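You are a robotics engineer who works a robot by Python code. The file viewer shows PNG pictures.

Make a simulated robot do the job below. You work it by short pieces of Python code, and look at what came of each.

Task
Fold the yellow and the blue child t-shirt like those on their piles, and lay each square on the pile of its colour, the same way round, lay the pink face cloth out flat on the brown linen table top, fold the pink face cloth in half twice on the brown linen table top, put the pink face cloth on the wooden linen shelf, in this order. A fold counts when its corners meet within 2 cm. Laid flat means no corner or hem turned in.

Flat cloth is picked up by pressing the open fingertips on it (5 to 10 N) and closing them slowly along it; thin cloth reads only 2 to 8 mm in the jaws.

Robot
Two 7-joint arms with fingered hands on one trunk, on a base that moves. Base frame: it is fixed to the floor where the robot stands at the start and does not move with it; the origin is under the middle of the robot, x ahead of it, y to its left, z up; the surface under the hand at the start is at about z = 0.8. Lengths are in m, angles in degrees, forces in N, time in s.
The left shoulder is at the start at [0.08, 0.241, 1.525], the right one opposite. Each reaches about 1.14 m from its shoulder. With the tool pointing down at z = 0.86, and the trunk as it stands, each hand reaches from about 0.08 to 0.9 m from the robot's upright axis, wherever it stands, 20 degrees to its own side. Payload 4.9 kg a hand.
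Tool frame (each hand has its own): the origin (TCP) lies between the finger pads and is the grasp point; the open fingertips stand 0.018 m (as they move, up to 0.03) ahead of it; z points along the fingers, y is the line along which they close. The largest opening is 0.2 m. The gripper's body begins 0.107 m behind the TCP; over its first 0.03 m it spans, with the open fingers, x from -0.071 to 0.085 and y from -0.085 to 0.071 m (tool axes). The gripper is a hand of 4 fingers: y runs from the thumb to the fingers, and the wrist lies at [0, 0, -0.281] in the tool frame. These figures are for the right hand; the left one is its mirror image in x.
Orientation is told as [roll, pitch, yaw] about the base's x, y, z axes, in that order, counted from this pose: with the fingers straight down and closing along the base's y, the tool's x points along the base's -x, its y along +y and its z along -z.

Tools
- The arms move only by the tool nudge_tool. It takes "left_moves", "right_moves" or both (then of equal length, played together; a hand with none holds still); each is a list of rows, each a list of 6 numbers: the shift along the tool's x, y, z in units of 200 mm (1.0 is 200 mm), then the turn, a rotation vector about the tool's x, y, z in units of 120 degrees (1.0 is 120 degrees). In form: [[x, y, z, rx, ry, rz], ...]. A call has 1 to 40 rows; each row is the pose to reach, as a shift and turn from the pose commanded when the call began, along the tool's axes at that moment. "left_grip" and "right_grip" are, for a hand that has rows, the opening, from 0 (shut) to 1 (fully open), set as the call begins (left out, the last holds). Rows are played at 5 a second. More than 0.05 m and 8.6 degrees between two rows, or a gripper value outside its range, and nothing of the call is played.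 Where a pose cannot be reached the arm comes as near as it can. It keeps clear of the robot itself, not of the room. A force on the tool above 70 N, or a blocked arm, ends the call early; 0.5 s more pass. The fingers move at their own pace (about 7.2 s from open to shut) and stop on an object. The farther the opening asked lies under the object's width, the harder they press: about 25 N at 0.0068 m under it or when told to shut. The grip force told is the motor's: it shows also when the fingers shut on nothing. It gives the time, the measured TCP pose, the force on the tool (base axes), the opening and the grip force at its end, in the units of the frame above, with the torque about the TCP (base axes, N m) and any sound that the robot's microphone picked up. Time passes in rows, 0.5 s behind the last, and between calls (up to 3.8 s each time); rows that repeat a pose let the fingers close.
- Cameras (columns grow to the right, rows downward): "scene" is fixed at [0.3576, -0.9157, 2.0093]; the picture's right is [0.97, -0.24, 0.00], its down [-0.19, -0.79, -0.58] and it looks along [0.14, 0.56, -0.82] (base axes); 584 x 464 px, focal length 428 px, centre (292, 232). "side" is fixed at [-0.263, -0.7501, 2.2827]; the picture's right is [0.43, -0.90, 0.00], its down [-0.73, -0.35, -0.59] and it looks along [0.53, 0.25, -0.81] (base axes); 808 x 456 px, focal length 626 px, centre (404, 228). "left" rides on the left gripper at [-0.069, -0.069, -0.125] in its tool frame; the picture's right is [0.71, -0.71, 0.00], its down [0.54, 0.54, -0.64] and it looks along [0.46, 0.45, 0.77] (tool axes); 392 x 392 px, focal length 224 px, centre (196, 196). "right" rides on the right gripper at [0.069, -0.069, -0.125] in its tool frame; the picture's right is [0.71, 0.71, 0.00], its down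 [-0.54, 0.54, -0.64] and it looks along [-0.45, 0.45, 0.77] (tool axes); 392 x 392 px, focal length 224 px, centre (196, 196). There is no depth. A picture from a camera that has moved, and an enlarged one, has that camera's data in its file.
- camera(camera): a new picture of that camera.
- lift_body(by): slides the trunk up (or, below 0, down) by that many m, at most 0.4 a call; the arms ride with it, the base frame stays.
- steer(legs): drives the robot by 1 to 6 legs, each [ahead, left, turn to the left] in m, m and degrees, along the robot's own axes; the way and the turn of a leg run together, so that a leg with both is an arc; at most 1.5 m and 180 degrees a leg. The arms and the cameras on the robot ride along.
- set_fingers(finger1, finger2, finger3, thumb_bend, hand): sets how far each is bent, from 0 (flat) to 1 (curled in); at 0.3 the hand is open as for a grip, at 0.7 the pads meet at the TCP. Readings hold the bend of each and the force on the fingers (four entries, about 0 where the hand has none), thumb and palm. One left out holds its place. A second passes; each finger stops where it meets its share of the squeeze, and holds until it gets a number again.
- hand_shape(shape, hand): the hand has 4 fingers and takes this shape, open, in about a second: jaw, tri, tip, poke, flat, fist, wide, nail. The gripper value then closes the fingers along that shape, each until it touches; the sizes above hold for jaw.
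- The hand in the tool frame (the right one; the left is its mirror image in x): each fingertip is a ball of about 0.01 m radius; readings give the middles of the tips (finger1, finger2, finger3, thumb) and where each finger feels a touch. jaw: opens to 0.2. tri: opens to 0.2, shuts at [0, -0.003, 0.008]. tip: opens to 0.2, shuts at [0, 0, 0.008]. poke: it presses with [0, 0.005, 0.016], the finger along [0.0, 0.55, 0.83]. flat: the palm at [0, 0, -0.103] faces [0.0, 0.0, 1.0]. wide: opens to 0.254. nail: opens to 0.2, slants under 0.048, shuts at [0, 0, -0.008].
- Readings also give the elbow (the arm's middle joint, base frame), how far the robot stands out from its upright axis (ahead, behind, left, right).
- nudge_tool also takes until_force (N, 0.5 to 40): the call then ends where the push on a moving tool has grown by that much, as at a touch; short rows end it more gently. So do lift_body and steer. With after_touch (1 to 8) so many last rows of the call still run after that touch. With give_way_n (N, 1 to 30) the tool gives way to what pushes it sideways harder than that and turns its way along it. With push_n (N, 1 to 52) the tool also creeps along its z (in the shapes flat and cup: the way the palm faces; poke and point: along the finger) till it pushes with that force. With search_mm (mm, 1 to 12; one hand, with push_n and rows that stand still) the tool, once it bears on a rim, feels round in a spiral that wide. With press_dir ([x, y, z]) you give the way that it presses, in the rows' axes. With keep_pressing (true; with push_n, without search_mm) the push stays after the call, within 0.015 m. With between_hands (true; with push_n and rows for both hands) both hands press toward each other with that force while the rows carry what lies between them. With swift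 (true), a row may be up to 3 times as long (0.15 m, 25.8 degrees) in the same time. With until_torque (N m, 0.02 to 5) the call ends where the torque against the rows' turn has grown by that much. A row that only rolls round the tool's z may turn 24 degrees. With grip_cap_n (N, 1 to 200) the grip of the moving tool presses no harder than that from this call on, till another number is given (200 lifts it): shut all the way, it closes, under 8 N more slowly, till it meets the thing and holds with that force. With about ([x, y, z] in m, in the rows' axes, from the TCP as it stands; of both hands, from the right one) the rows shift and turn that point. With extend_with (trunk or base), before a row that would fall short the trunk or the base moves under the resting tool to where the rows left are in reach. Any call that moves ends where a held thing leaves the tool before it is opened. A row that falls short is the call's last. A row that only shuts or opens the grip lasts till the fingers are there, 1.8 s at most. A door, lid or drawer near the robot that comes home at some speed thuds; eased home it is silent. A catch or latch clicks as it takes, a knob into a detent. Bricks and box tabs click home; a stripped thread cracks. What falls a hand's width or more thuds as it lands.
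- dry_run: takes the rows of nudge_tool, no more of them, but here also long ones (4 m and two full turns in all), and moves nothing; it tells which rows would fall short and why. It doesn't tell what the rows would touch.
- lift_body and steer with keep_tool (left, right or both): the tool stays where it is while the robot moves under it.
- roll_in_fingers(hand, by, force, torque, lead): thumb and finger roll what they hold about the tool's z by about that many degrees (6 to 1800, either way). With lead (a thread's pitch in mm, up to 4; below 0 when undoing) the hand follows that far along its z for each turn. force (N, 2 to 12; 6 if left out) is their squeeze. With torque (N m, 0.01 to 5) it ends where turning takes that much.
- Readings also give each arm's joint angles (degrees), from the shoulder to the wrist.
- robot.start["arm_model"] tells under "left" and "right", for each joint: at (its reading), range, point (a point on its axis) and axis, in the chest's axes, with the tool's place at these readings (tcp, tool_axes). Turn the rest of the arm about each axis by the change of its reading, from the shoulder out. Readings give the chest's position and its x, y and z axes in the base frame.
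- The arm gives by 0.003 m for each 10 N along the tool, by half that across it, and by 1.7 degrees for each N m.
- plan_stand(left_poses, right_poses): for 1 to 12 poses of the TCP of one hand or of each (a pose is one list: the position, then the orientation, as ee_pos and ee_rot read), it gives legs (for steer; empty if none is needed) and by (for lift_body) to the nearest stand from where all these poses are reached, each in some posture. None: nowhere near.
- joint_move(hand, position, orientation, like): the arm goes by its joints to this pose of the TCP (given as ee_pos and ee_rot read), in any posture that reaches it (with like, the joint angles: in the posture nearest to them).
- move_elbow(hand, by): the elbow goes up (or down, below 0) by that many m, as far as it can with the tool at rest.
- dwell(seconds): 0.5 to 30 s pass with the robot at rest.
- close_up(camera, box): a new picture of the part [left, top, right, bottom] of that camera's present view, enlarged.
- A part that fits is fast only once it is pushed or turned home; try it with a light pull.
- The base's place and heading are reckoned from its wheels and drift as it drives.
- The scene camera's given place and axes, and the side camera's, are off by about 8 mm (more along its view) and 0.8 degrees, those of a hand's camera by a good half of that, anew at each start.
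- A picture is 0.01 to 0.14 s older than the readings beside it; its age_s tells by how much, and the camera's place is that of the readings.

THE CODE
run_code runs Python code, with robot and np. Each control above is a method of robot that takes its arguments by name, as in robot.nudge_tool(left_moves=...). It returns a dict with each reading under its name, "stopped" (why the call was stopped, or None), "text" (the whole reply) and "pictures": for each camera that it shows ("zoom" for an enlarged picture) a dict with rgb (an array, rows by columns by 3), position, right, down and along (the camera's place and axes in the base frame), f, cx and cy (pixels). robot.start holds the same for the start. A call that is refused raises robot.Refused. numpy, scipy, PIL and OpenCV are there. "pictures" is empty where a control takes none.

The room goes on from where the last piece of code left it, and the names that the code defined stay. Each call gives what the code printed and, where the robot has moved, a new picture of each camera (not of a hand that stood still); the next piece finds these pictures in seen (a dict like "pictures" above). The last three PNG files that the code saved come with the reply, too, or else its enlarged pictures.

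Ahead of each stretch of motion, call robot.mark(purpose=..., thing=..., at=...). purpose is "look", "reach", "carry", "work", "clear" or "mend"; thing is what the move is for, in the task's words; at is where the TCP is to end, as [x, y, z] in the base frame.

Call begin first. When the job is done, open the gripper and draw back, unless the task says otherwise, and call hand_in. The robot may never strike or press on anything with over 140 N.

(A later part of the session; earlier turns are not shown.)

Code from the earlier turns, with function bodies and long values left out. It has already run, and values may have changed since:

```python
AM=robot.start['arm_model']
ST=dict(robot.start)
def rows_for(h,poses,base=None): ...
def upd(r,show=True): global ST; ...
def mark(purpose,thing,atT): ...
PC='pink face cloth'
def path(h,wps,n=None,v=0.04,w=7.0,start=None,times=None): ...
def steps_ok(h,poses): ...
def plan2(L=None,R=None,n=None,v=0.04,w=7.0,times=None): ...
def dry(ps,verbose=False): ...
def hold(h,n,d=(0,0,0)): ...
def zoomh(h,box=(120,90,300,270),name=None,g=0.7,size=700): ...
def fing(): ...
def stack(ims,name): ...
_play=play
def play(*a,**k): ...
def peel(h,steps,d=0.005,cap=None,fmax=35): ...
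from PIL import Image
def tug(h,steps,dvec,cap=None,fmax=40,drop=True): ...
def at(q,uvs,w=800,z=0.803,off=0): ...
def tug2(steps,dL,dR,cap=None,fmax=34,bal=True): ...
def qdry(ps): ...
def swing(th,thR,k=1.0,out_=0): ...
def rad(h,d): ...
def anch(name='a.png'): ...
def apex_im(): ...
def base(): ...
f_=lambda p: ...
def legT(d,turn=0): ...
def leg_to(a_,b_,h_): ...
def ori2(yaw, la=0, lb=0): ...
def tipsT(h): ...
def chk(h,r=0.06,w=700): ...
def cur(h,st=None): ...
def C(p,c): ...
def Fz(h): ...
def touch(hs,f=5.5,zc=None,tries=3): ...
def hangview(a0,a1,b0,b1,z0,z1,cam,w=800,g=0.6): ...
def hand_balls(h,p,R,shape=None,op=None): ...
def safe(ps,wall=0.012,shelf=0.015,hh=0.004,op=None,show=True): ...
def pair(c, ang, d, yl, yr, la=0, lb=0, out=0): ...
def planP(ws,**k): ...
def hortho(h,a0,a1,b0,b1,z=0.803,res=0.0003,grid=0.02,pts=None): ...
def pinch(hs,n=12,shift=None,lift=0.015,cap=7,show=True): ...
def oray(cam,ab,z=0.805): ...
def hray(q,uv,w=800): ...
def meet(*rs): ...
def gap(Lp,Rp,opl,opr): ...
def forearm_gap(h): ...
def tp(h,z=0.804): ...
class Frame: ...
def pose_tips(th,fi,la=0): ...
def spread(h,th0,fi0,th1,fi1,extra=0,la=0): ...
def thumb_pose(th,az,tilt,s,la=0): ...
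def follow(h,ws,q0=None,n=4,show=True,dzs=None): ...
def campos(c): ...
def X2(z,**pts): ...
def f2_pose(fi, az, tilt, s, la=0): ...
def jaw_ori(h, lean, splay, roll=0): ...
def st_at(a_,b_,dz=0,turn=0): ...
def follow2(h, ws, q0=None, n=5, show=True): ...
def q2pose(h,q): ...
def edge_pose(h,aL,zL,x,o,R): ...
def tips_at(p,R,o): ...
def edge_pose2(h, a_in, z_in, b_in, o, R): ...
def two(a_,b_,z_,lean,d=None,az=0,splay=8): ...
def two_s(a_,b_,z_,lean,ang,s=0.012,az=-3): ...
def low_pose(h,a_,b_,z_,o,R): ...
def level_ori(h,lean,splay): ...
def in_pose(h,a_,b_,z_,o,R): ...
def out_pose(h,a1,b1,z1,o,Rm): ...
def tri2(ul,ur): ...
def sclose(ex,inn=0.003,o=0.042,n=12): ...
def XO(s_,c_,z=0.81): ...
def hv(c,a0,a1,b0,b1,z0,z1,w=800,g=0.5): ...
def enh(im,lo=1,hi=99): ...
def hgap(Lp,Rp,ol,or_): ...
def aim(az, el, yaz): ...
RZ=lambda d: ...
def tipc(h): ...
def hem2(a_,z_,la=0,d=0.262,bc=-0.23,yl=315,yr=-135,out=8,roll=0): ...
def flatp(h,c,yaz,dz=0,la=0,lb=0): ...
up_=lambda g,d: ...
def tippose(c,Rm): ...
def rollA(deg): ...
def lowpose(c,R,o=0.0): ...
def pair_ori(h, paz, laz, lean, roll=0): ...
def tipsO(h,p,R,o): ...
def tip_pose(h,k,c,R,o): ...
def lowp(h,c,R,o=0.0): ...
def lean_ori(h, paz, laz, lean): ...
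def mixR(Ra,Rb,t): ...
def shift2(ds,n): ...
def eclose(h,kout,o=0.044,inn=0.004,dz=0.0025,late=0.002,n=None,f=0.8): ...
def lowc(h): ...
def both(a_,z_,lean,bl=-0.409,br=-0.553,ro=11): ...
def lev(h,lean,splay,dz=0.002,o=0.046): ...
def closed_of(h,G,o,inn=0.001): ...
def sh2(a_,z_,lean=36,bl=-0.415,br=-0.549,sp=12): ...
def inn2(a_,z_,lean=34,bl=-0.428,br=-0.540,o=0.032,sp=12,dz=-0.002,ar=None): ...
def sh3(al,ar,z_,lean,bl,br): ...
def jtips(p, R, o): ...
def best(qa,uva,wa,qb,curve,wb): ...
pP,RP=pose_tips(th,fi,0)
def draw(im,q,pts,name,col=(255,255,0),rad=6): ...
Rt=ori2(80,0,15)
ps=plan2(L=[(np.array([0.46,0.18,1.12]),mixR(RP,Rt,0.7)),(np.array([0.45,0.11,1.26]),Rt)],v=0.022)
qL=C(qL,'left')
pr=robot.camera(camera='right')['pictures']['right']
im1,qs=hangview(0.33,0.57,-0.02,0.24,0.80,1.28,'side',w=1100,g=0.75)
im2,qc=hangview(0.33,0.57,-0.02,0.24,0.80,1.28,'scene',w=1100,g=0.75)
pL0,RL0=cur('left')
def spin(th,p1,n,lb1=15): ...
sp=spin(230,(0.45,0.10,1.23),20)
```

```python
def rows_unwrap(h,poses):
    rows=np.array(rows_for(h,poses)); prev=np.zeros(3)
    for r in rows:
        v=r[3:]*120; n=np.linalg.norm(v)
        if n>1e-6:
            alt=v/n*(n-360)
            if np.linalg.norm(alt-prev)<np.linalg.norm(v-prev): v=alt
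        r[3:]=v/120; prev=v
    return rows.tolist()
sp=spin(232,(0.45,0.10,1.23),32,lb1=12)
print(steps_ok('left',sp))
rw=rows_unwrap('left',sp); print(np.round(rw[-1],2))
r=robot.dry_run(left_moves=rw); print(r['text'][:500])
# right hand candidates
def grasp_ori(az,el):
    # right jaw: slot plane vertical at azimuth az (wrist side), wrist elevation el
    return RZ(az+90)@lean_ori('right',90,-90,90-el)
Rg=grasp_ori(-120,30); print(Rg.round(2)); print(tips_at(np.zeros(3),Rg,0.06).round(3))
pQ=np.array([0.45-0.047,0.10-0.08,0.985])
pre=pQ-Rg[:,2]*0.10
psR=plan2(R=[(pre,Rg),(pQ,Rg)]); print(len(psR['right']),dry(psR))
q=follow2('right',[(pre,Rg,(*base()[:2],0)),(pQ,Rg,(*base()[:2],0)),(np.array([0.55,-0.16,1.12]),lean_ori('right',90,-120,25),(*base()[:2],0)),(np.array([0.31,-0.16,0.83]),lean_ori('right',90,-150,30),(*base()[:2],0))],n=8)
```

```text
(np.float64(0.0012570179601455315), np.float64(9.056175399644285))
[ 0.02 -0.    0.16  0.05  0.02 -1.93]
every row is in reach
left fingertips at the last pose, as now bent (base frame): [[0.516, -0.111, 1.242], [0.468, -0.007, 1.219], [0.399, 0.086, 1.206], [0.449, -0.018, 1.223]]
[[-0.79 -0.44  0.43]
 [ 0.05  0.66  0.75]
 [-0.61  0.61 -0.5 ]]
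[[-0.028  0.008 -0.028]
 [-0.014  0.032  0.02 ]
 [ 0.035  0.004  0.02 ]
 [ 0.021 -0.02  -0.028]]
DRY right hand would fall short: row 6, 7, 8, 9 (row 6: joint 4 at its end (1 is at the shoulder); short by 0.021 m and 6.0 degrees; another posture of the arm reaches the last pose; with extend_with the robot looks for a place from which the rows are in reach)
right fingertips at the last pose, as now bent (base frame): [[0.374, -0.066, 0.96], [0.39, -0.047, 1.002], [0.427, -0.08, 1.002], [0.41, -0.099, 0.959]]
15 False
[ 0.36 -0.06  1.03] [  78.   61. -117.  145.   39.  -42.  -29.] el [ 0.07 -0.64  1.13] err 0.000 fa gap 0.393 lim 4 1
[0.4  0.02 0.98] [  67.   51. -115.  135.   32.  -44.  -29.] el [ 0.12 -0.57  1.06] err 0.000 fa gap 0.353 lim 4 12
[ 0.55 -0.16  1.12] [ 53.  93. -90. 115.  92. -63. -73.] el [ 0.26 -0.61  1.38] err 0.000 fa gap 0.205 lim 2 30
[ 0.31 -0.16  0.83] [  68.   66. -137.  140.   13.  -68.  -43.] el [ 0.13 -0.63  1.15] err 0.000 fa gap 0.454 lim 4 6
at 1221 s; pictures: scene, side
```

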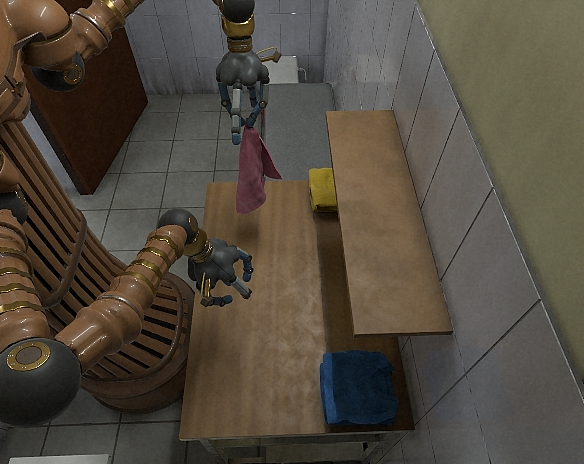

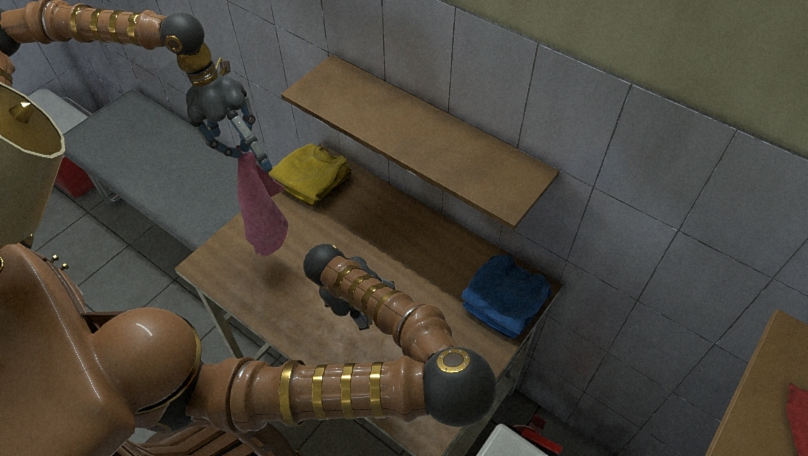

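```python
imL,qL=zoomh('left',[80,0,270,190],None,0.75,950); qL=C(qL,'left')
Image.fromarray(imL).save('z1.png')
print('Q',meet(hray(qs,(655,277),1100),hray(qc,(749,491),1100)))
Rg=grasp_ori(-110,30)
pQ=np.array([0.50-0.03,0.10-0.085,0.985]); pre=pQ-Rg[:,2]*0.10
B=(*base()[:2],0.14)
q=follow2('right',[(cur('right')[0],cur('right')[1],B),(pre,Rg,B),(pQ,Rg,B),(np.array([0.55,-0.16,1.12]),lean_ori('right',90,-120,25),B),(np.array([0.31,-0.16,0.83]),lean_ori('right',90,-150,30),B)],n=8)
sp=spin(240,(0.50,0.10,1.23),36,lb1=12)
q=follow2('left',[(pL0,RL0,B)]+[(p,R,B) for p,R in sp[5::6]]+[(np.array([0.55,0.09,1.12]),ori2(180,0,10),B),(np.array([0.31,0.09,0.83]),ori2(180,0,0),B)],n=8)
```

```text
Q (array([0.5444, 0.1124, 1.0239]), [0.0005, 0.0005])
[ 0.41 -0.27  1.02] [  57.   88. -125.  133.   42.  -66.  -43.] el [ 0.23 -0.63  1.46] err 0.000 fa gap 0.325 lim 4 13
[ 0.44 -0.07  1.03] [  62.   73. -127.  118.   65.   -8.  -55.] el [ 0.19 -0.63  1.35] err 0.000 fa gap 0.274 lim 3 20
[0.47 0.02 0.98] [  54.   61. -121.  108.   59.  -14.  -54.] el [ 0.21 -0.56  1.26] err 0.000 fa gap 0.249 lim 3 26
[ 0.55 -0.16  1.12] [  47.   99. -114.  112.   87.  -40.  -70.] el [ 0.29 -0.58  1.55] err 0.000 fa gap 0.205 lim 2 25
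[ 0.31 -0.16  0.83] [  66.   59. -146.  122.    1.  -56.  -38.] el [ 0.13 -0.6   1.24] err 0.000 fa gap 0.454 lim 3 0
[0.45 0.11 1.26] [  55.   99.  -92.  121.  103.  -70. -125.] el [0.25 0.54 1.57] err 0.000 fa gap 0.350 lim 2 25
[0.46 0.11 1.26] [ 54. 101. -94. 120. 105. -68. -97.] el [0.25 0.54 1.59] err 0.000 fa gap 0.344 lim 2 22
[0.47 0.11 1.25] [ 52. 106. -98. 119. 107. -63. -57.] el [0.26 0.52 1.62] err 0.000 fa gap 0.336 lim 2 18
[0.48 0.11 1.25] [  50.  111. -103.  117.  111.  -58.  -10.] el [0.26 0.5  1.65] err 0.000 fa gap 0.326 lim 2 12
[0.49 0.1  1.24] [  46.  117. -110.  116.  117.  -51.   35.] el [0.27 0.47 1.69] err 0.000 fa gap 0.316 lim 2 6
[0.49 0.1  1.23] [  41.  123. -117.  114.  124.  -45.   72.] el [0.27 0.43 1.73] err 0.000 fa gap 0.307 lim 2 1
[0.5  0.1  1.23] [  40.  124. -119.  113.  126.  -44.   99.] el [0.28 0.42 1.73] err 0.000 fa gap 0.301 lim 2 0
[0.55 0.09 1.12] [  38.  101. -113.  102.  102.  -56.  -32.] el [0.33 0.45 1.57] err 0.000 fa gap 0.183 lim 2 23
[0.31 0.09 0.83] [  33.   77. -139.  114.   52.  -55.   10.] el [0.33 0.41 1.37] err 0.000 fa gap 0.311 lim 3 8
at 1221 s; pictures: z1.png
```

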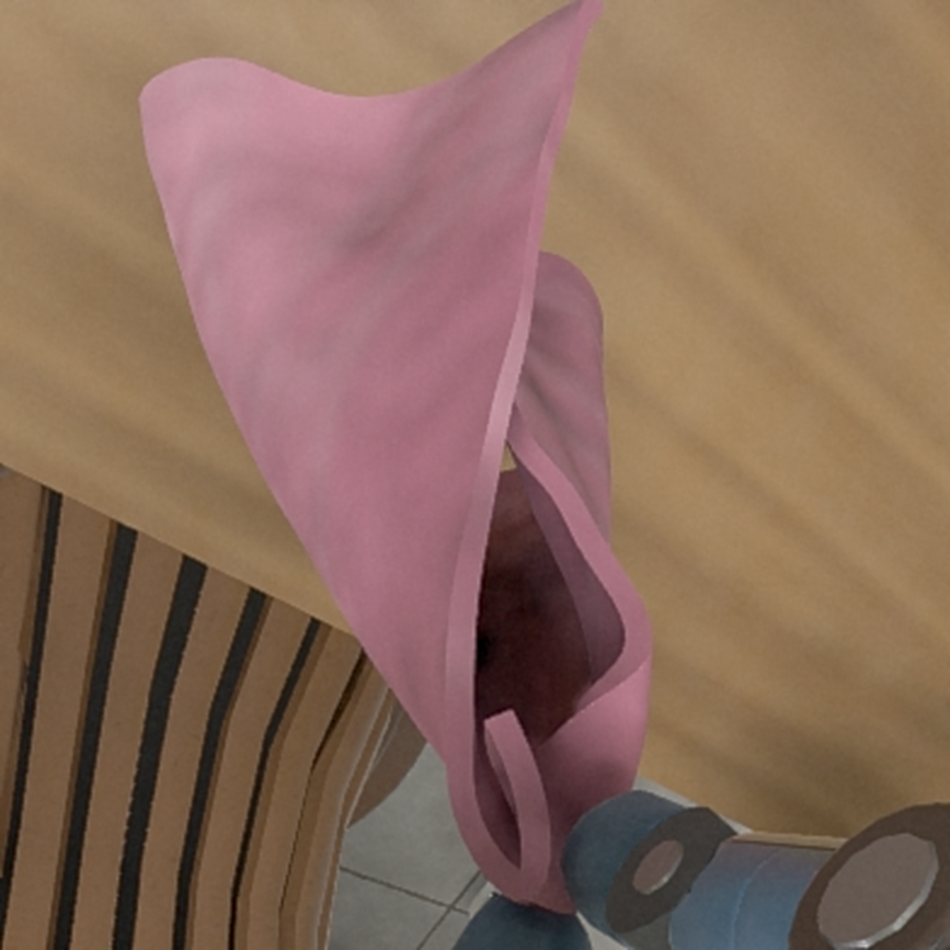

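```python
sp=spin(245,(0.505,0.10,1.24),38,lb1=12)
Rg=grasp_ori(-110,33)
pQ=np.array([0.505-0.036,0.10-0.087,1.005]); pre=pQ-Rg[:,2]*0.12+np.array([0,0,-0.02])
psR=path('right',[(pre,Rg)],n=38)
ps={'left':sp,'right':psR}; safe(ps)
print(steps_ok('left',sp),steps_ok('right',psR))
r=robot.dry_run(left_moves=rows_unwrap('left',sp),right_moves=rows_for('right',psR)); print(r['text'][:400])
B=(*base()[:2],0.0)
q=follow2('right',[(pre,Rg,B),(pQ,Rg,B),(np.array([0.55,-0.16,1.12]),lean_ori('right',90,-120,25),B),(np.array([0.31,-0.16,0.83]),lean_ori('right',90,-130,30),B)],n=8)
print(pre)
```

```text
left 38 rows; wall gap 0.238 shelf gap 0.063 zmin 1.208
right 38 rows; wall gap 0.376 shelf gap 0.189 zmin 0.994
hand-hand gap 0.161
(np.float64(0.001942416575659357), np.float64(8.055348426652317)) (np.float64(0.006192207461299472), np.float64(1.9735779757832492))
every row is in reach
left fingertips at the last pose, as now bent (base frame): [[0.59, -0.107, 1.248], [0.52, -0.016, 1.229], [0.432, 0.06, 1.22], [0.504, -0.031, 1.233]]
right fingertips at the last pose, as now bent (base frame): [[0.382, -0.177, 1.026], [0.395, -0.154, 1.066], [0.437, -0.18, 1.067], [0.423, -0.203, 1.025]]
[ 0.43 -0.08  1.05] [  69.   74. -107.  132.   75.  -32.  -54.] el [ 0.15 -0.66  1.23] err 0.000 fa gap 0.277 lim 4 15
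[0.47 0.01 1.  ] [  56.   65. -105.  124.   61.  -35.  -45.] el [ 0.21 -0.59  1.16] err 0.000 fa gap 0.243 lim 4 23
[ 0.55 -0.16  1.12] [ 53.  96. -92. 115.  93. -61. -73.] el [ 0.26 -0.61  1.4 ] err 0.000 fa gap 0.205 lim 2 28
[ 0.31 -0.16  0.83] [  73.   68. -134.  138.   27.  -55.  -52.] el [ 0.1  -0.65  1.17] err 0.000 fa gap 0.424 lim 4 9
[ 0.43457893 -0.08157111  1.05035668]
at 1221 s; pictures: scene, side
```

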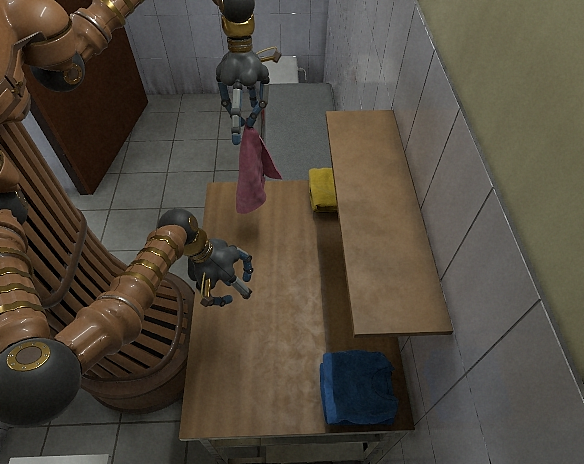

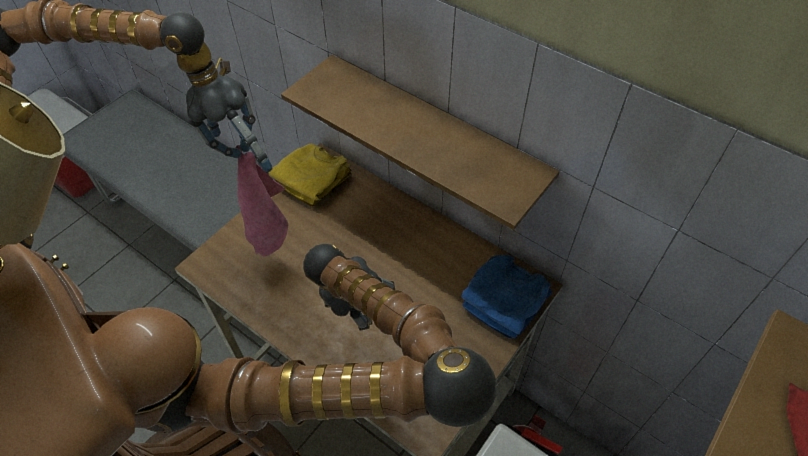

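```python
mark('reach',PC,pQ)
r=upd(robot.nudge_tool(left_moves=rows_unwrap('left',sp),right_moves=rows_for('right',psR),right_grip=0.06/0.2)); fing()
```

```text
t 1229.4 stopped None {}
  left [0.5052 0.0986 1.2397] z [-0.01 -0.21 -0.98] y [ 0.58  0.8  -0.17] F [-1.5  0.7 -0.7] w 0.0 gf 7.6 q [ 48 109 -84 109 116 -78 116] el [0.27 0.49 1.51]
  right [ 0.434  -0.0823  1.0505] z [ 0.28  0.79 -0.55] y [-0.53  0.6   0.59] F [-4.1 -0.6 -1.9] w 0.06 gf 0.0 q [  72   76 -107  133   78  -32  -58] el [ 0.13 -0.67  1.24]
  left ff [0.0, 0.0, 0.0, 0.0, 0.0, 0.1] tips [[-116, 0, 6], [-8, 10, 8], [116, 0, 7], [0, -9, 9]]
  right ff [0.0, 0.1, 0.0, 0.0, 0.0, 0.0] tips [[40, 0, 8], [0, 40, 8], [-39, 0, 7], [0, -39, 7]]
at 1229 s; pictures: scene, right, left, side
```

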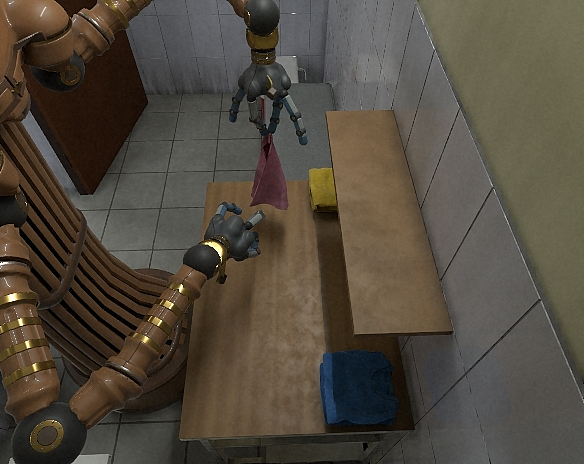

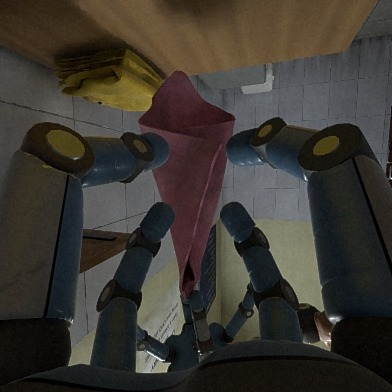

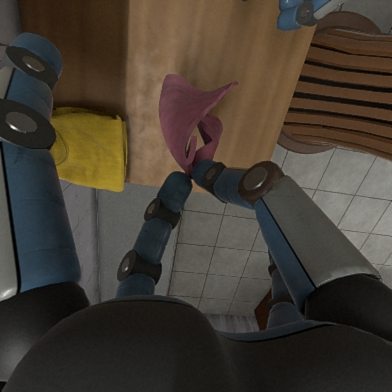

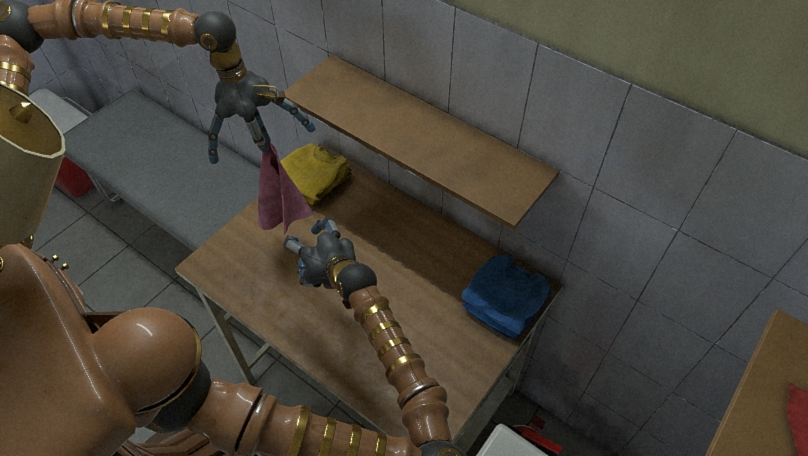

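```python
im1,qs=hangview(0.38,0.62,-0.06,0.22,0.82,1.28,'side',w=1000,g=0.75); Image.fromarray(im1).save('z1.png')
im2,qc=hangview(0.38,0.62,-0.06,0.22,0.82,1.28,'scene',w=1000,g=0.75); Image.fromarray(im2).save('z2.png')
imR,qR=zoomh('right',[60,0,330,270],'z3.png',0.7,900); qR=C(qR,'right')
```

```text
at 1232 s; pictures: z1.png, z2.png, z3.png
```

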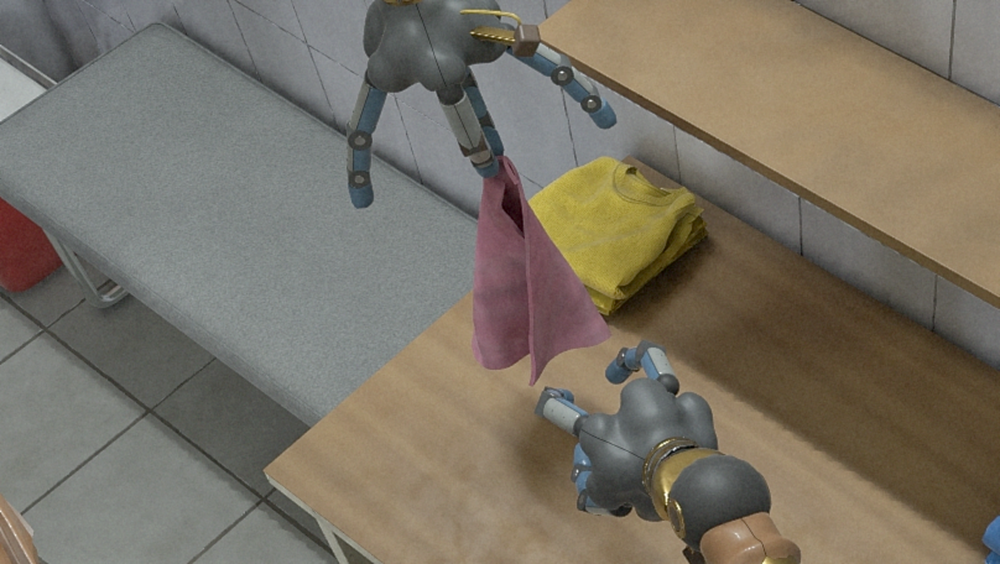

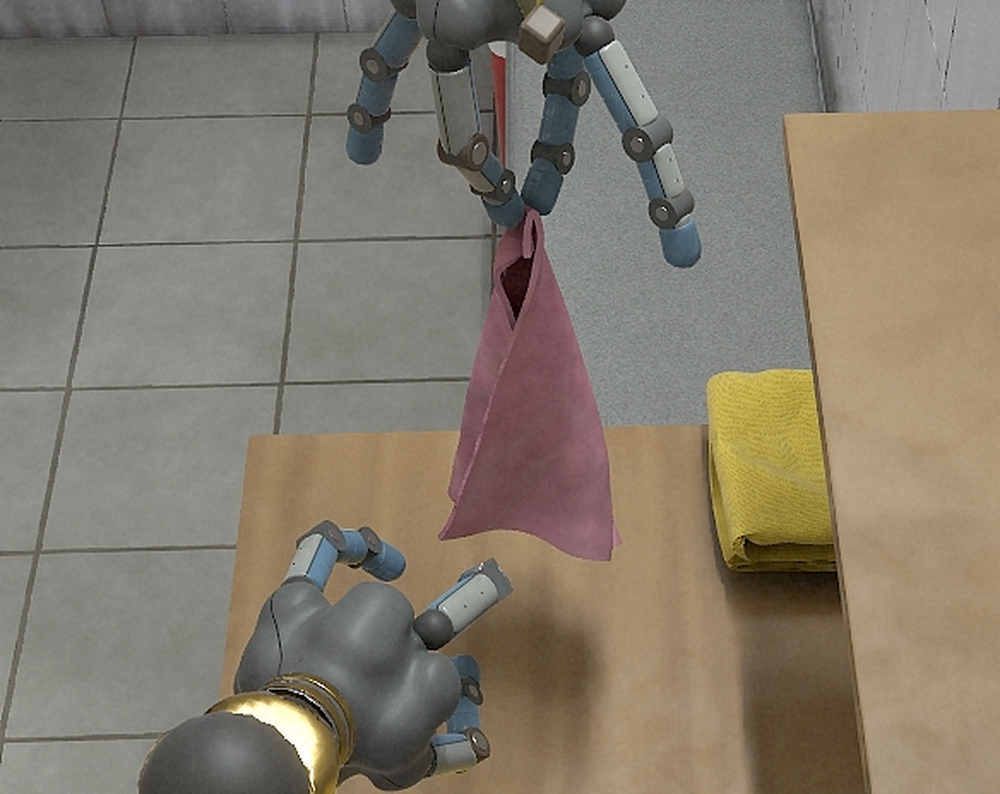

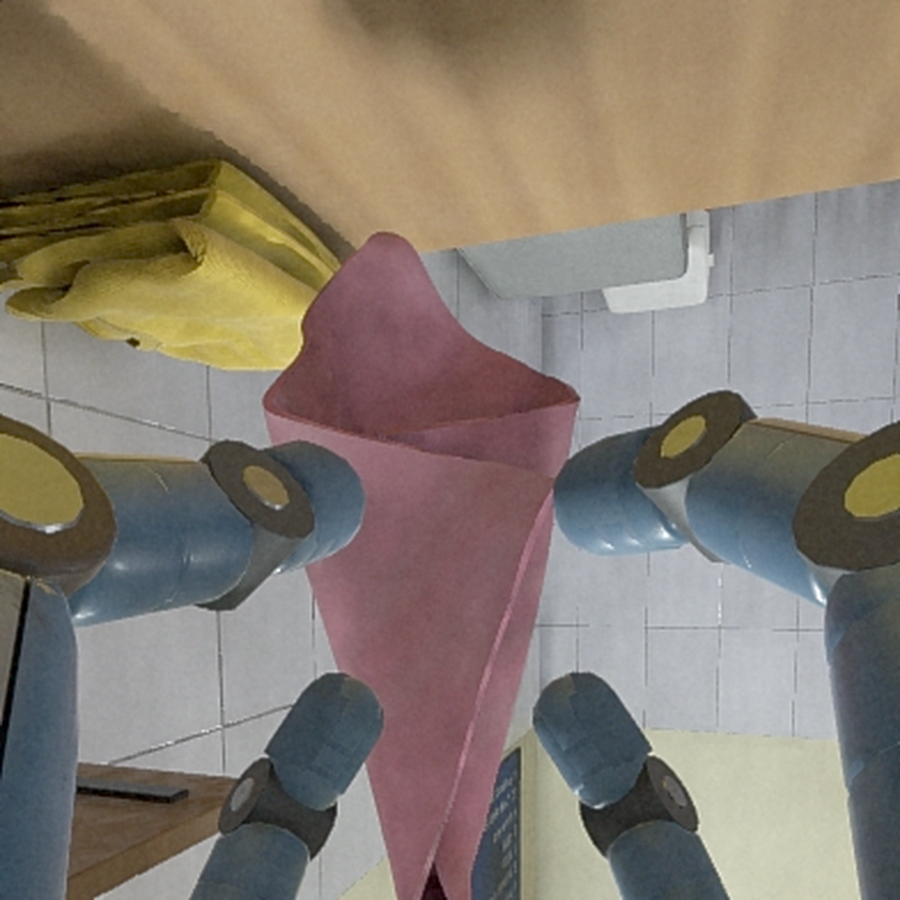

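```python
print('Q',meet(hray(qs,(531,386),1000),hray(qc,(440,539),1000)),meet(hray(qs,(531,386),1000),hray(qc,(440,539),1000),hray(qR,(555,478),900)))
hemS=[(531,386),(530,340),(527,280),(524,235)]
print('top hem',best(qc,[(452,515),(465,475),(485,410)],1000,qs,hemS,1000))
botS=[(531,386),(545,367),(560,352),(580,346),(600,343),(611,333)]
print('bottom hem',best(qc,[(460,535),(480,531),(510,530),(550,542)],1000,qs,botS,1000))
imL,qL=zoomh('left',[140,50,260,200],'z1.png',0.75,900); qL=C(qL,'left')
r=robot.camera(camera='left'); print(r.get('left_fingertips'),r.get('t'))
```

```text
Q (array([0.4423, 0.0315, 0.9972]), [0.0009, 0.0009]) (array([0.4402, 0.0273, 1.0038]), [0.0009, 0.003, 0.0023])
top hem [([0.4512, 0.0374, 1.0136], 0.0), ([0.4622, 0.0407, 1.0495], 0.0001), ([0.4784, 0.047, 1.104], 0.0)]
bottom hem [([0.4552, 0.0376, 0.9924], 0.0), ([0.4688, 0.0402, 0.9929], 0.0001), ([0.4891, 0.0434, 0.9897], 0.0), ([0.5151, 0.0812, 0.9309], 0.0)]
None None
at 1234 s; pictures: z1.png
```

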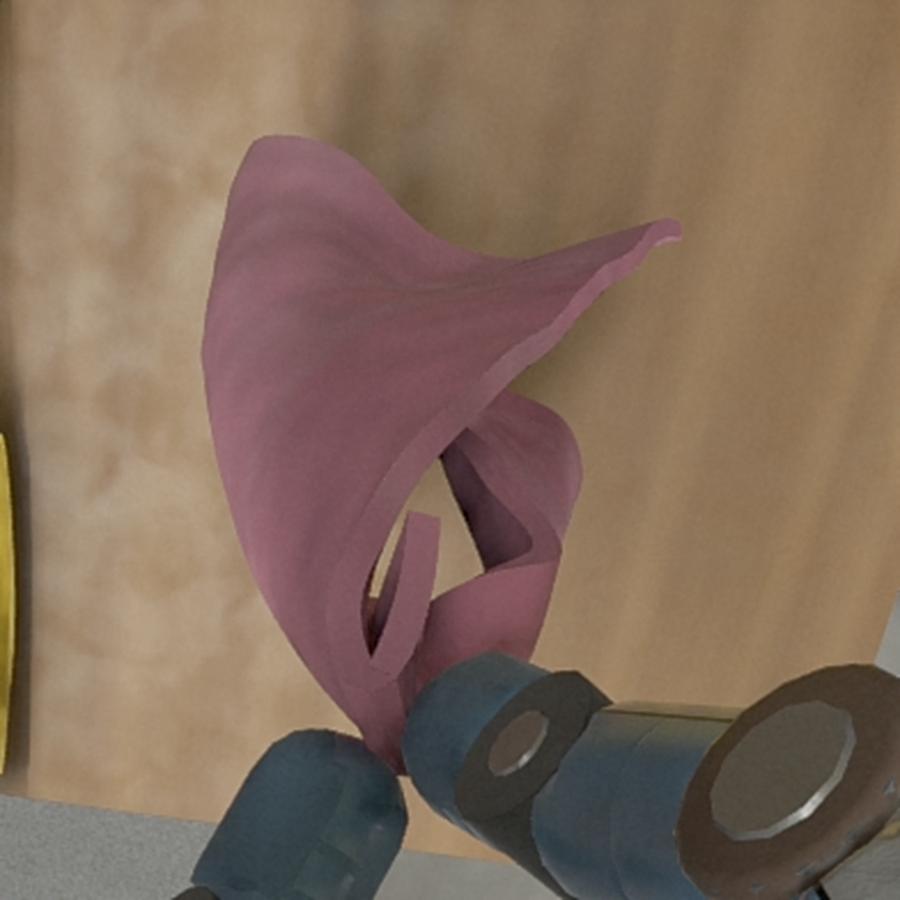

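```python
print(at(qL,[(680,235),(600,243),(520,260),(440,240)],900,0.995))
print(meet(hray(qL,(680,235),900),hray(qR,(555,478),900)),meet(hray(qL,(680,235),900),hray(qc,(440,539),1000),hray(qs,(531,386),1000)))
Q=np.array([0.441,0.029,1.000])
for az,el in((-130,33),(-140,33),(-150,33),(-140,22),(-150,22),(-140,45)):
    Rg=grasp_ori(az,el); c=Q+np.array([0.017,0.007,0.008])
    pQ=c-Rg[:,2]*0.008; pre=pQ-Rg[:,2]*0.05
    ps=plan2(R=[(pre,Rg),(pQ,Rg)],v=0.02)
    print(az,el,len(ps['right']),dry(ps))
```

```text
[[0.4385 0.0293 0.995 ]
 [0.4592 0.0345 0.995 ]
 [0.4796 0.0419 0.995 ]
 [0.5015 0.0405 0.995 ]]
(array([0.4395, 0.0294, 1.0044]), [0.001, 0.001]) (array([0.4411, 0.0292, 1.0005]), [0.0014, 0.0017, 0.001])
-130 33 8 True
-140 33 9 True
-150 33 10 True
-140 22 9 True
-150 22 11 True
-140 45 9 True
at 1234 s; pictures: scene, side
```

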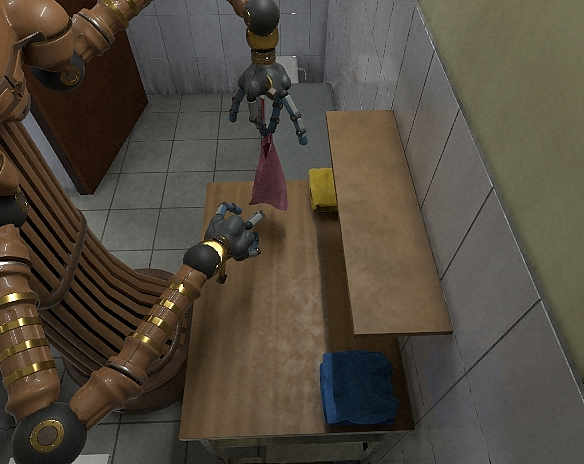

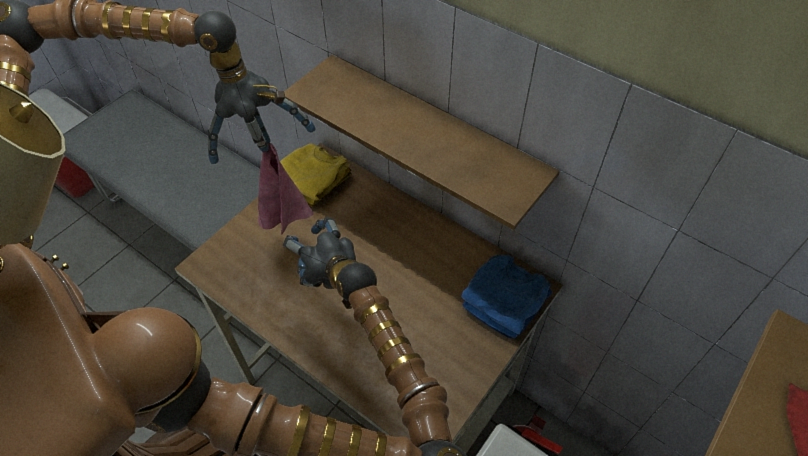

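```python
Rg=grasp_ori(-148,26); c=np.array([0.466,0.0385,1.011])
pQ=c-Rg[:,2]*0.008; pre=pQ-Rg[:,2]*0.06
mark('reach',PC,pQ)
ps=plan2(R=[(pre,Rg),(pQ,Rg)],n=13); safe(ps)
for p,R in ps['right'][::2]: print(p.round(3))
_play(ps,rg_=0.05/0.2); fing()
imR,qR=zoomh('right',[110,90,290,270],'z3.png',0.7,800); qR=C(qR,'right')
imL,qL=zoomh('left',[140,40,290,190],'z1.png',0.75,800); qL=C(qL,'left')
```

```text
right 13 rows; wall gap 0.370 shelf gap 0.191 zmin 0.961
hand-hand gap 0.147
[ 0.431 -0.078  1.05 ]
[ 0.423 -0.064  1.05 ]
[ 0.417 -0.045  1.049]
[ 0.415 -0.023  1.046]
[ 0.414 -0.001  1.042]
[0.429 0.02  1.031]
[0.46  0.035 1.015]
t 1236.9 stopped None {}
  left [0.5052 0.1004 1.2397] z [-0.01 -0.21 -0.98] y [ 0.58  0.8  -0.17] F [-2.3  0.7 -0.9] w 0.0 gf 6.8 q [ 48 109 -84 109 116 -78 116] el [0.27 0.49 1.51]
  right [0.4609 0.0367 1.0147] z [ 0.77  0.47 -0.44] y [-0.11  0.76  0.64] F [-3.1 -2.3 -1.5] w 0.0511 gf 0.1 q [  71   25 -115  137   -3  -65  -17] el [ 0.05 -0.43  0.95]
  left ff [0.1, 0.0, 0.1, 0.1, 0.0, 0.0] tips [[-116, 0, 6], [-8, 10, 8], [116, 0, 7], [0, -9, 9]]
  right ff [0.0, 0.1, 0.1, 0.0, 0.1, 0.0] tips [[34, 0, 8], [0, 34, 9], [-36, 0, 8], [0, -34, 8]]
at 1237 s; pictures: scene, right, side, z3.png, z1.png
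```

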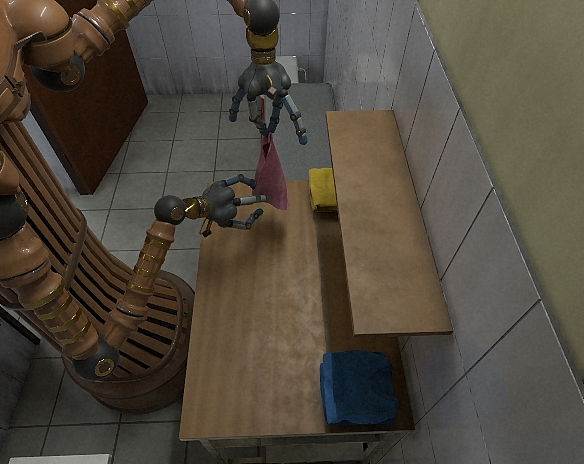

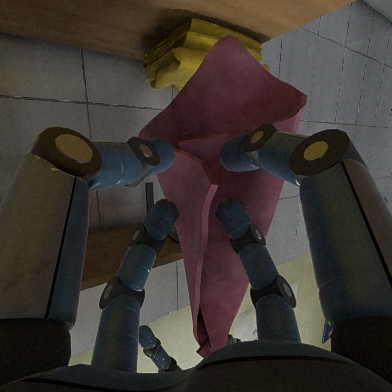

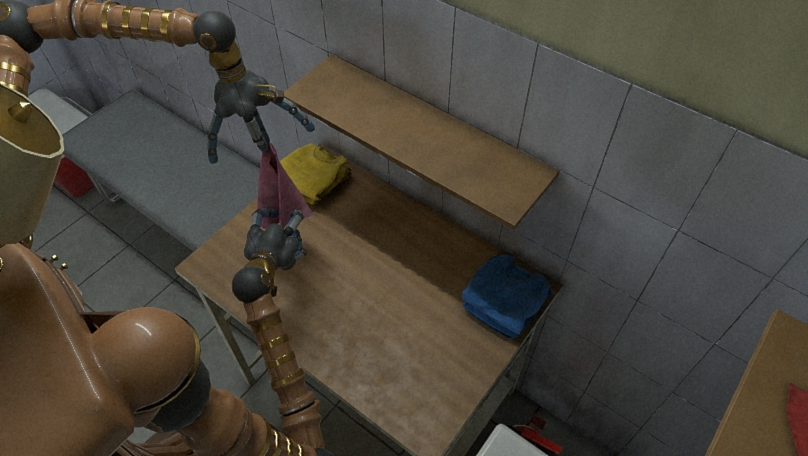

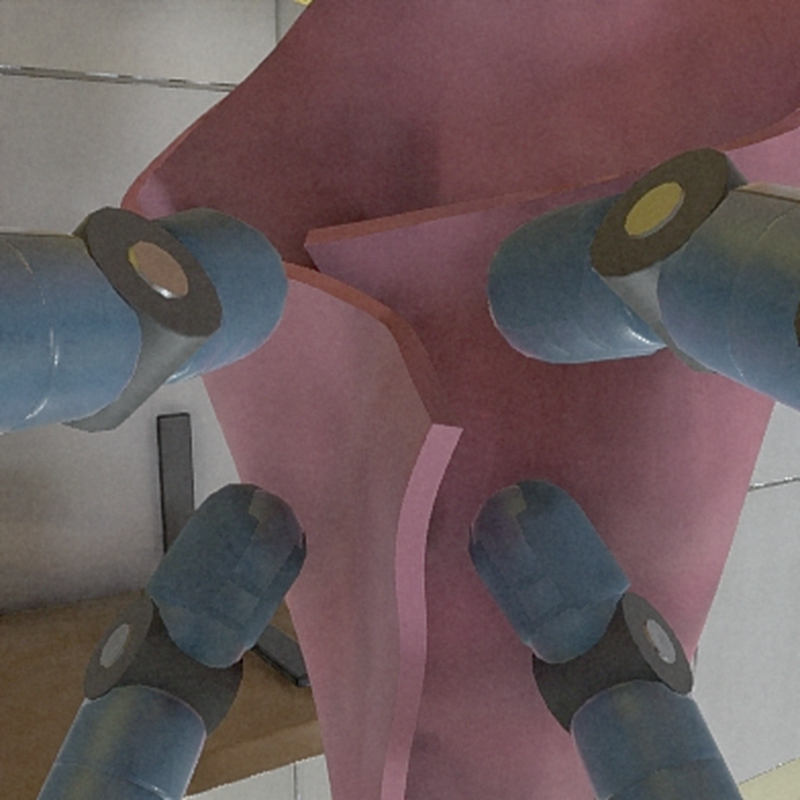

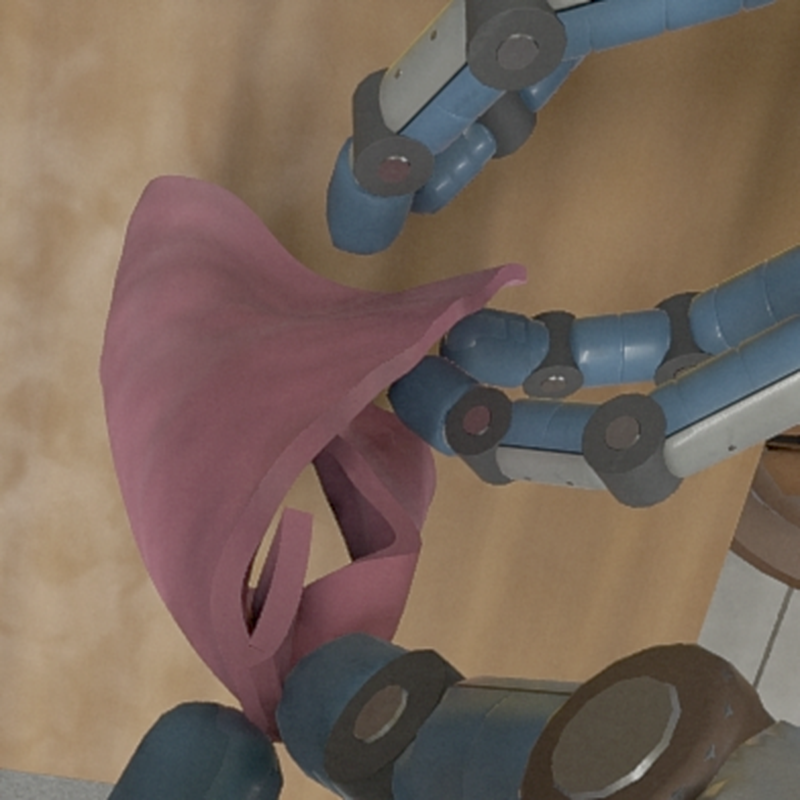

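```python
_play({'right':hold('right',9,(0,0,-0.001))},rg_=0,check=False,grip_cap_n=10); fing()
imR,qR=zoomh('right',[110,90,290,270],'z3.png',0.7,700); qR=C(qR,'right')
imL,qL=zoomh('left',[140,40,290,190],'z1.png',0.75,700); qL=C(qL,'left')
```

```text
t 1242.0 stopped None {}
  left [0.5052 0.1003 1.2396] z [-0.01 -0.21 -0.98] y [ 0.58  0.8  -0.17] F [-2.4  0.4 -1.8] w 0.0 gf 6.9 q [ 48 109 -84 109 116 -78 116] el [0.27 0.49 1.51]
  right [0.4611 0.0359 1.0137] z [ 0.77  0.47 -0.44] y [-0.11  0.76  0.64] F [-2.5 -2.4 -0.2] w 0.0 gf 9.7 q [  71   26 -116  137   -3  -64  -17] el [ 0.05 -0.43  0.95]
  left ff [0.0, 0.0, 0.0, 0.1, 0.1, 0.1] tips [[-116, 0, 6], [-8, 10, 8], [116, 0, 7], [0, -9, 9]]
  right ff [0.0, 0.0, 0.1, 0.1, 0.0, 0.0] tips [[14, 2, 9], [2, 10, 12], [-13, -4, 9], [0, -12, 10]]
at 1242 s; pictures: scene, right, side, z3.png, z1.png
```

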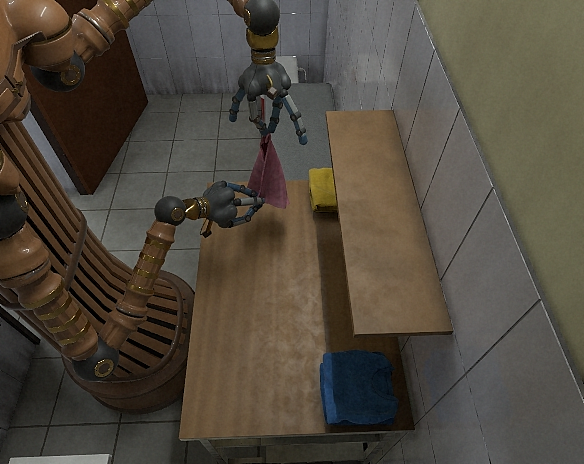

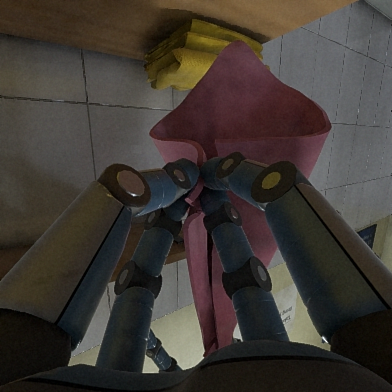

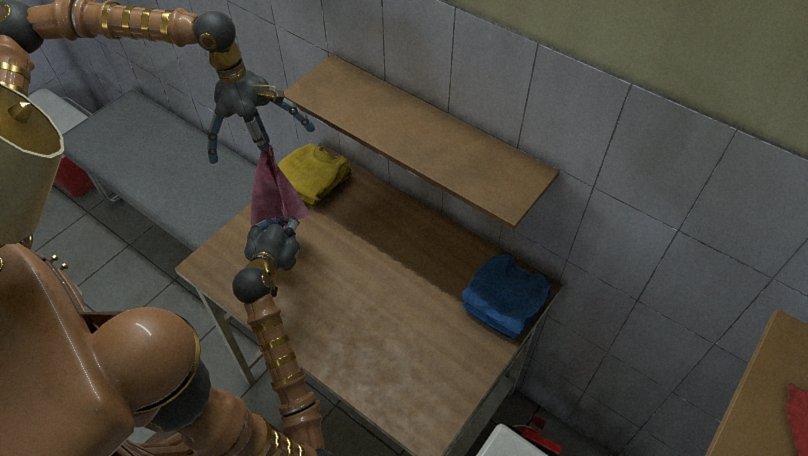

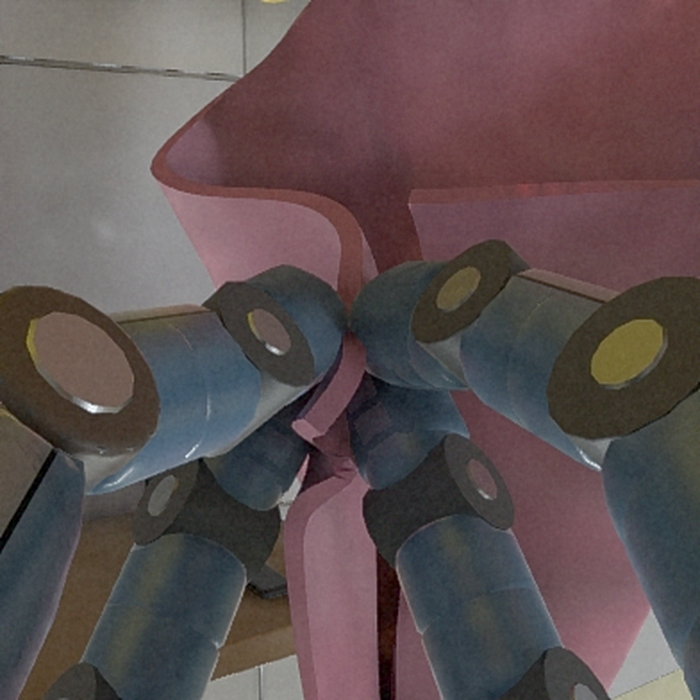

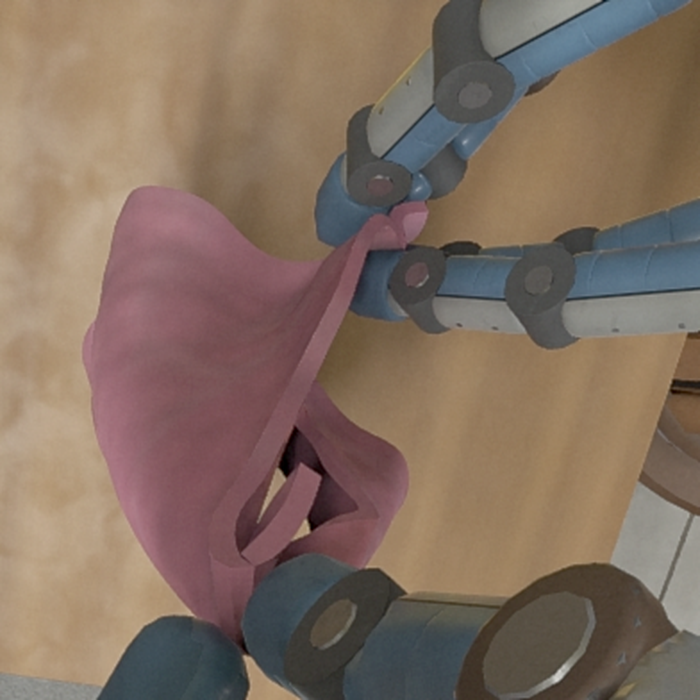

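```python
pL0,RL0=cur('left'); pR0,RR0=cur('right')
cL0=pL0+RL0[:,2]*0.008; cR0=pR0+RR0[:,2]*0.009
d=cR0-cL0; rad0=np.linalg.norm(d); az0=np.degrees(np.arctan2(d[1],d[0]))%360; el0=np.degrees(np.arcsin(d[2]/rad0)); print(rad0,az0,el0)
RR1=lean_ori('right',90,180,12); cL1=np.array([0.52,0.085,1.135])
n=26; L=[];Rr=[]
for i in range(1,n+1):
    t=i/n; s=0.5*t+0.5*t*t*(3-2*t)
    cL=cL0+(cL1-cL0)*np.array([s,s,s*s])
    az=np.radians(az0+(270-az0)*min(1,s*1.6)); el=np.radians(el0*(1-s)); rad=rad0+(0.222-rad0)*min(1,3*s)
    cR=cL+rad*np.array([np.cos(az)*np.cos(el),np.sin(az)*np.cos(el),np.sin(el)])
    Rl=ori2(325-130*s,-8*s,12*(1-s)+4*s); Rr_=mixR(RR0,RR1,s)
    L.append((cL-Rl[:,2]*0.008,Rl)); Rr.append((cR-Rr_[:,2]*0.009,Rr_))
ps={'left':L,'right':Rr}; print(steps_ok('left',L),steps_ok('right',Rr)); safe(ps); print(dry(ps))
```

```text
0.23254005963180885 237.5775259557785 -72.6783618513291
(np.float64(0.006352831279621832), np.float64(6.3060049248866505)) (np.float64(0.013869915691236533), np.float64(3.865714306697521))
left 26 rows; wall gap 0.205 shelf gap 0.014 zmin 1.122
Traceback (most recent call last):
  File "code516", line 13, in <module>
    ps={'left':L,'right':Rr}; print(steps_ok('left',L),steps_ok('right',Rr)); safe(ps); print(dry(ps))
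                                                                              ~~~~^^^^
  File "code131", line 19, in safe
    assert w>wall and s>shelf
           ^^^^^^^^^^^^^^^^^^
AssertionError
at 1242 s; pictures: none, as the robot has not moved
```

```python
cL1=np.array([0.505,0.085,1.135])
L=[];Rr=[]
for i in range(1,n+1):
    t=i/n; s=0.5*t+0.5*t*t*(3-2*t)
    cL=cL0+(cL1-cL0)*np.array([s,s,s*s])
    az=np.radians(az0+(270-az0)*min(1,s*1.6)); el=np.radians(el0*(1-s)); rad=rad0+(0.222-rad0)*min(1,3*s)
    cR=cL+rad*np.array([np.cos(az)*np.cos(el),np.sin(az)*np.cos(el),np.sin(el)])
    Rl=ori2(325-130*s,-8*s,12*(1-s)+4*s); Rr_=mixR(RR0,RR1,s)
    L.append((cL-Rl[:,2]*0.008,Rl)); Rr.append((cR-Rr_[:,2]*0.009,Rr_))
ps={'left':L,'right':Rr}; safe(ps); ok=dry(ps); print(ok)
if ok:
    mark('work',PC,Rr[-1][0]); _play(ps,check=False); fing()
    im1,qs=hangview(0.40,0.62,-0.2,0.16,0.82,1.2,'side',w=1000,g=0.75); Image.fromarray(im1).save('z1.png')
    im2,qc=hangview(0.40,0.62,-0.2,0.16,0.82,1.2,'scene',w=1000,g=0.75); Image.fromarray(im2).save('z2.png')
```

```text
left 26 rows; wall gap 0.220 shelf gap 0.027 zmin 1.122
right 26 rows; wall gap 0.317 shelf gap 0.121 zmin 0.966
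hand-hand gap 0.027
True
t 1247.9 stopped None {}
  left [0.5036 0.0842 1.1434] z [ 0.15 -0.07 -0.99] y [ 0.26 -0.96  0.11] F [ 0.8  0.7 -1.6] w 0.0 gf 6.7 q [ 43  98 -87 118  92 -82   1] el [0.31 0.48 1.43]
  right [ 0.5036 -0.1376  1.1433] z [ 0.21  0.   -0.98] y [-0.69  0.71 -0.15] F [-0.  -0.9 -1.4] w 0.0 gf 9.9 q [ 42  88 -80 121  81 -97 -58] el [ 0.32 -0.54  1.35]
  left ff [0.1, 0.0, 0.0, 0.0, 0.1, 0.1] tips [[-116, 0, 6], [-2, 11, 8], [116, 0, 7], [0, -10, 9]]
  right ff [0.1, 0.0, 0.0, 0.1, 0.0, 0.0] tips [[15, 2, 8], [1, 10, 12], [-13, -5, 10], [0, -12, 10]]
at 1248 s; pictures: scene, right, left, side, z1.png, z2.png
```

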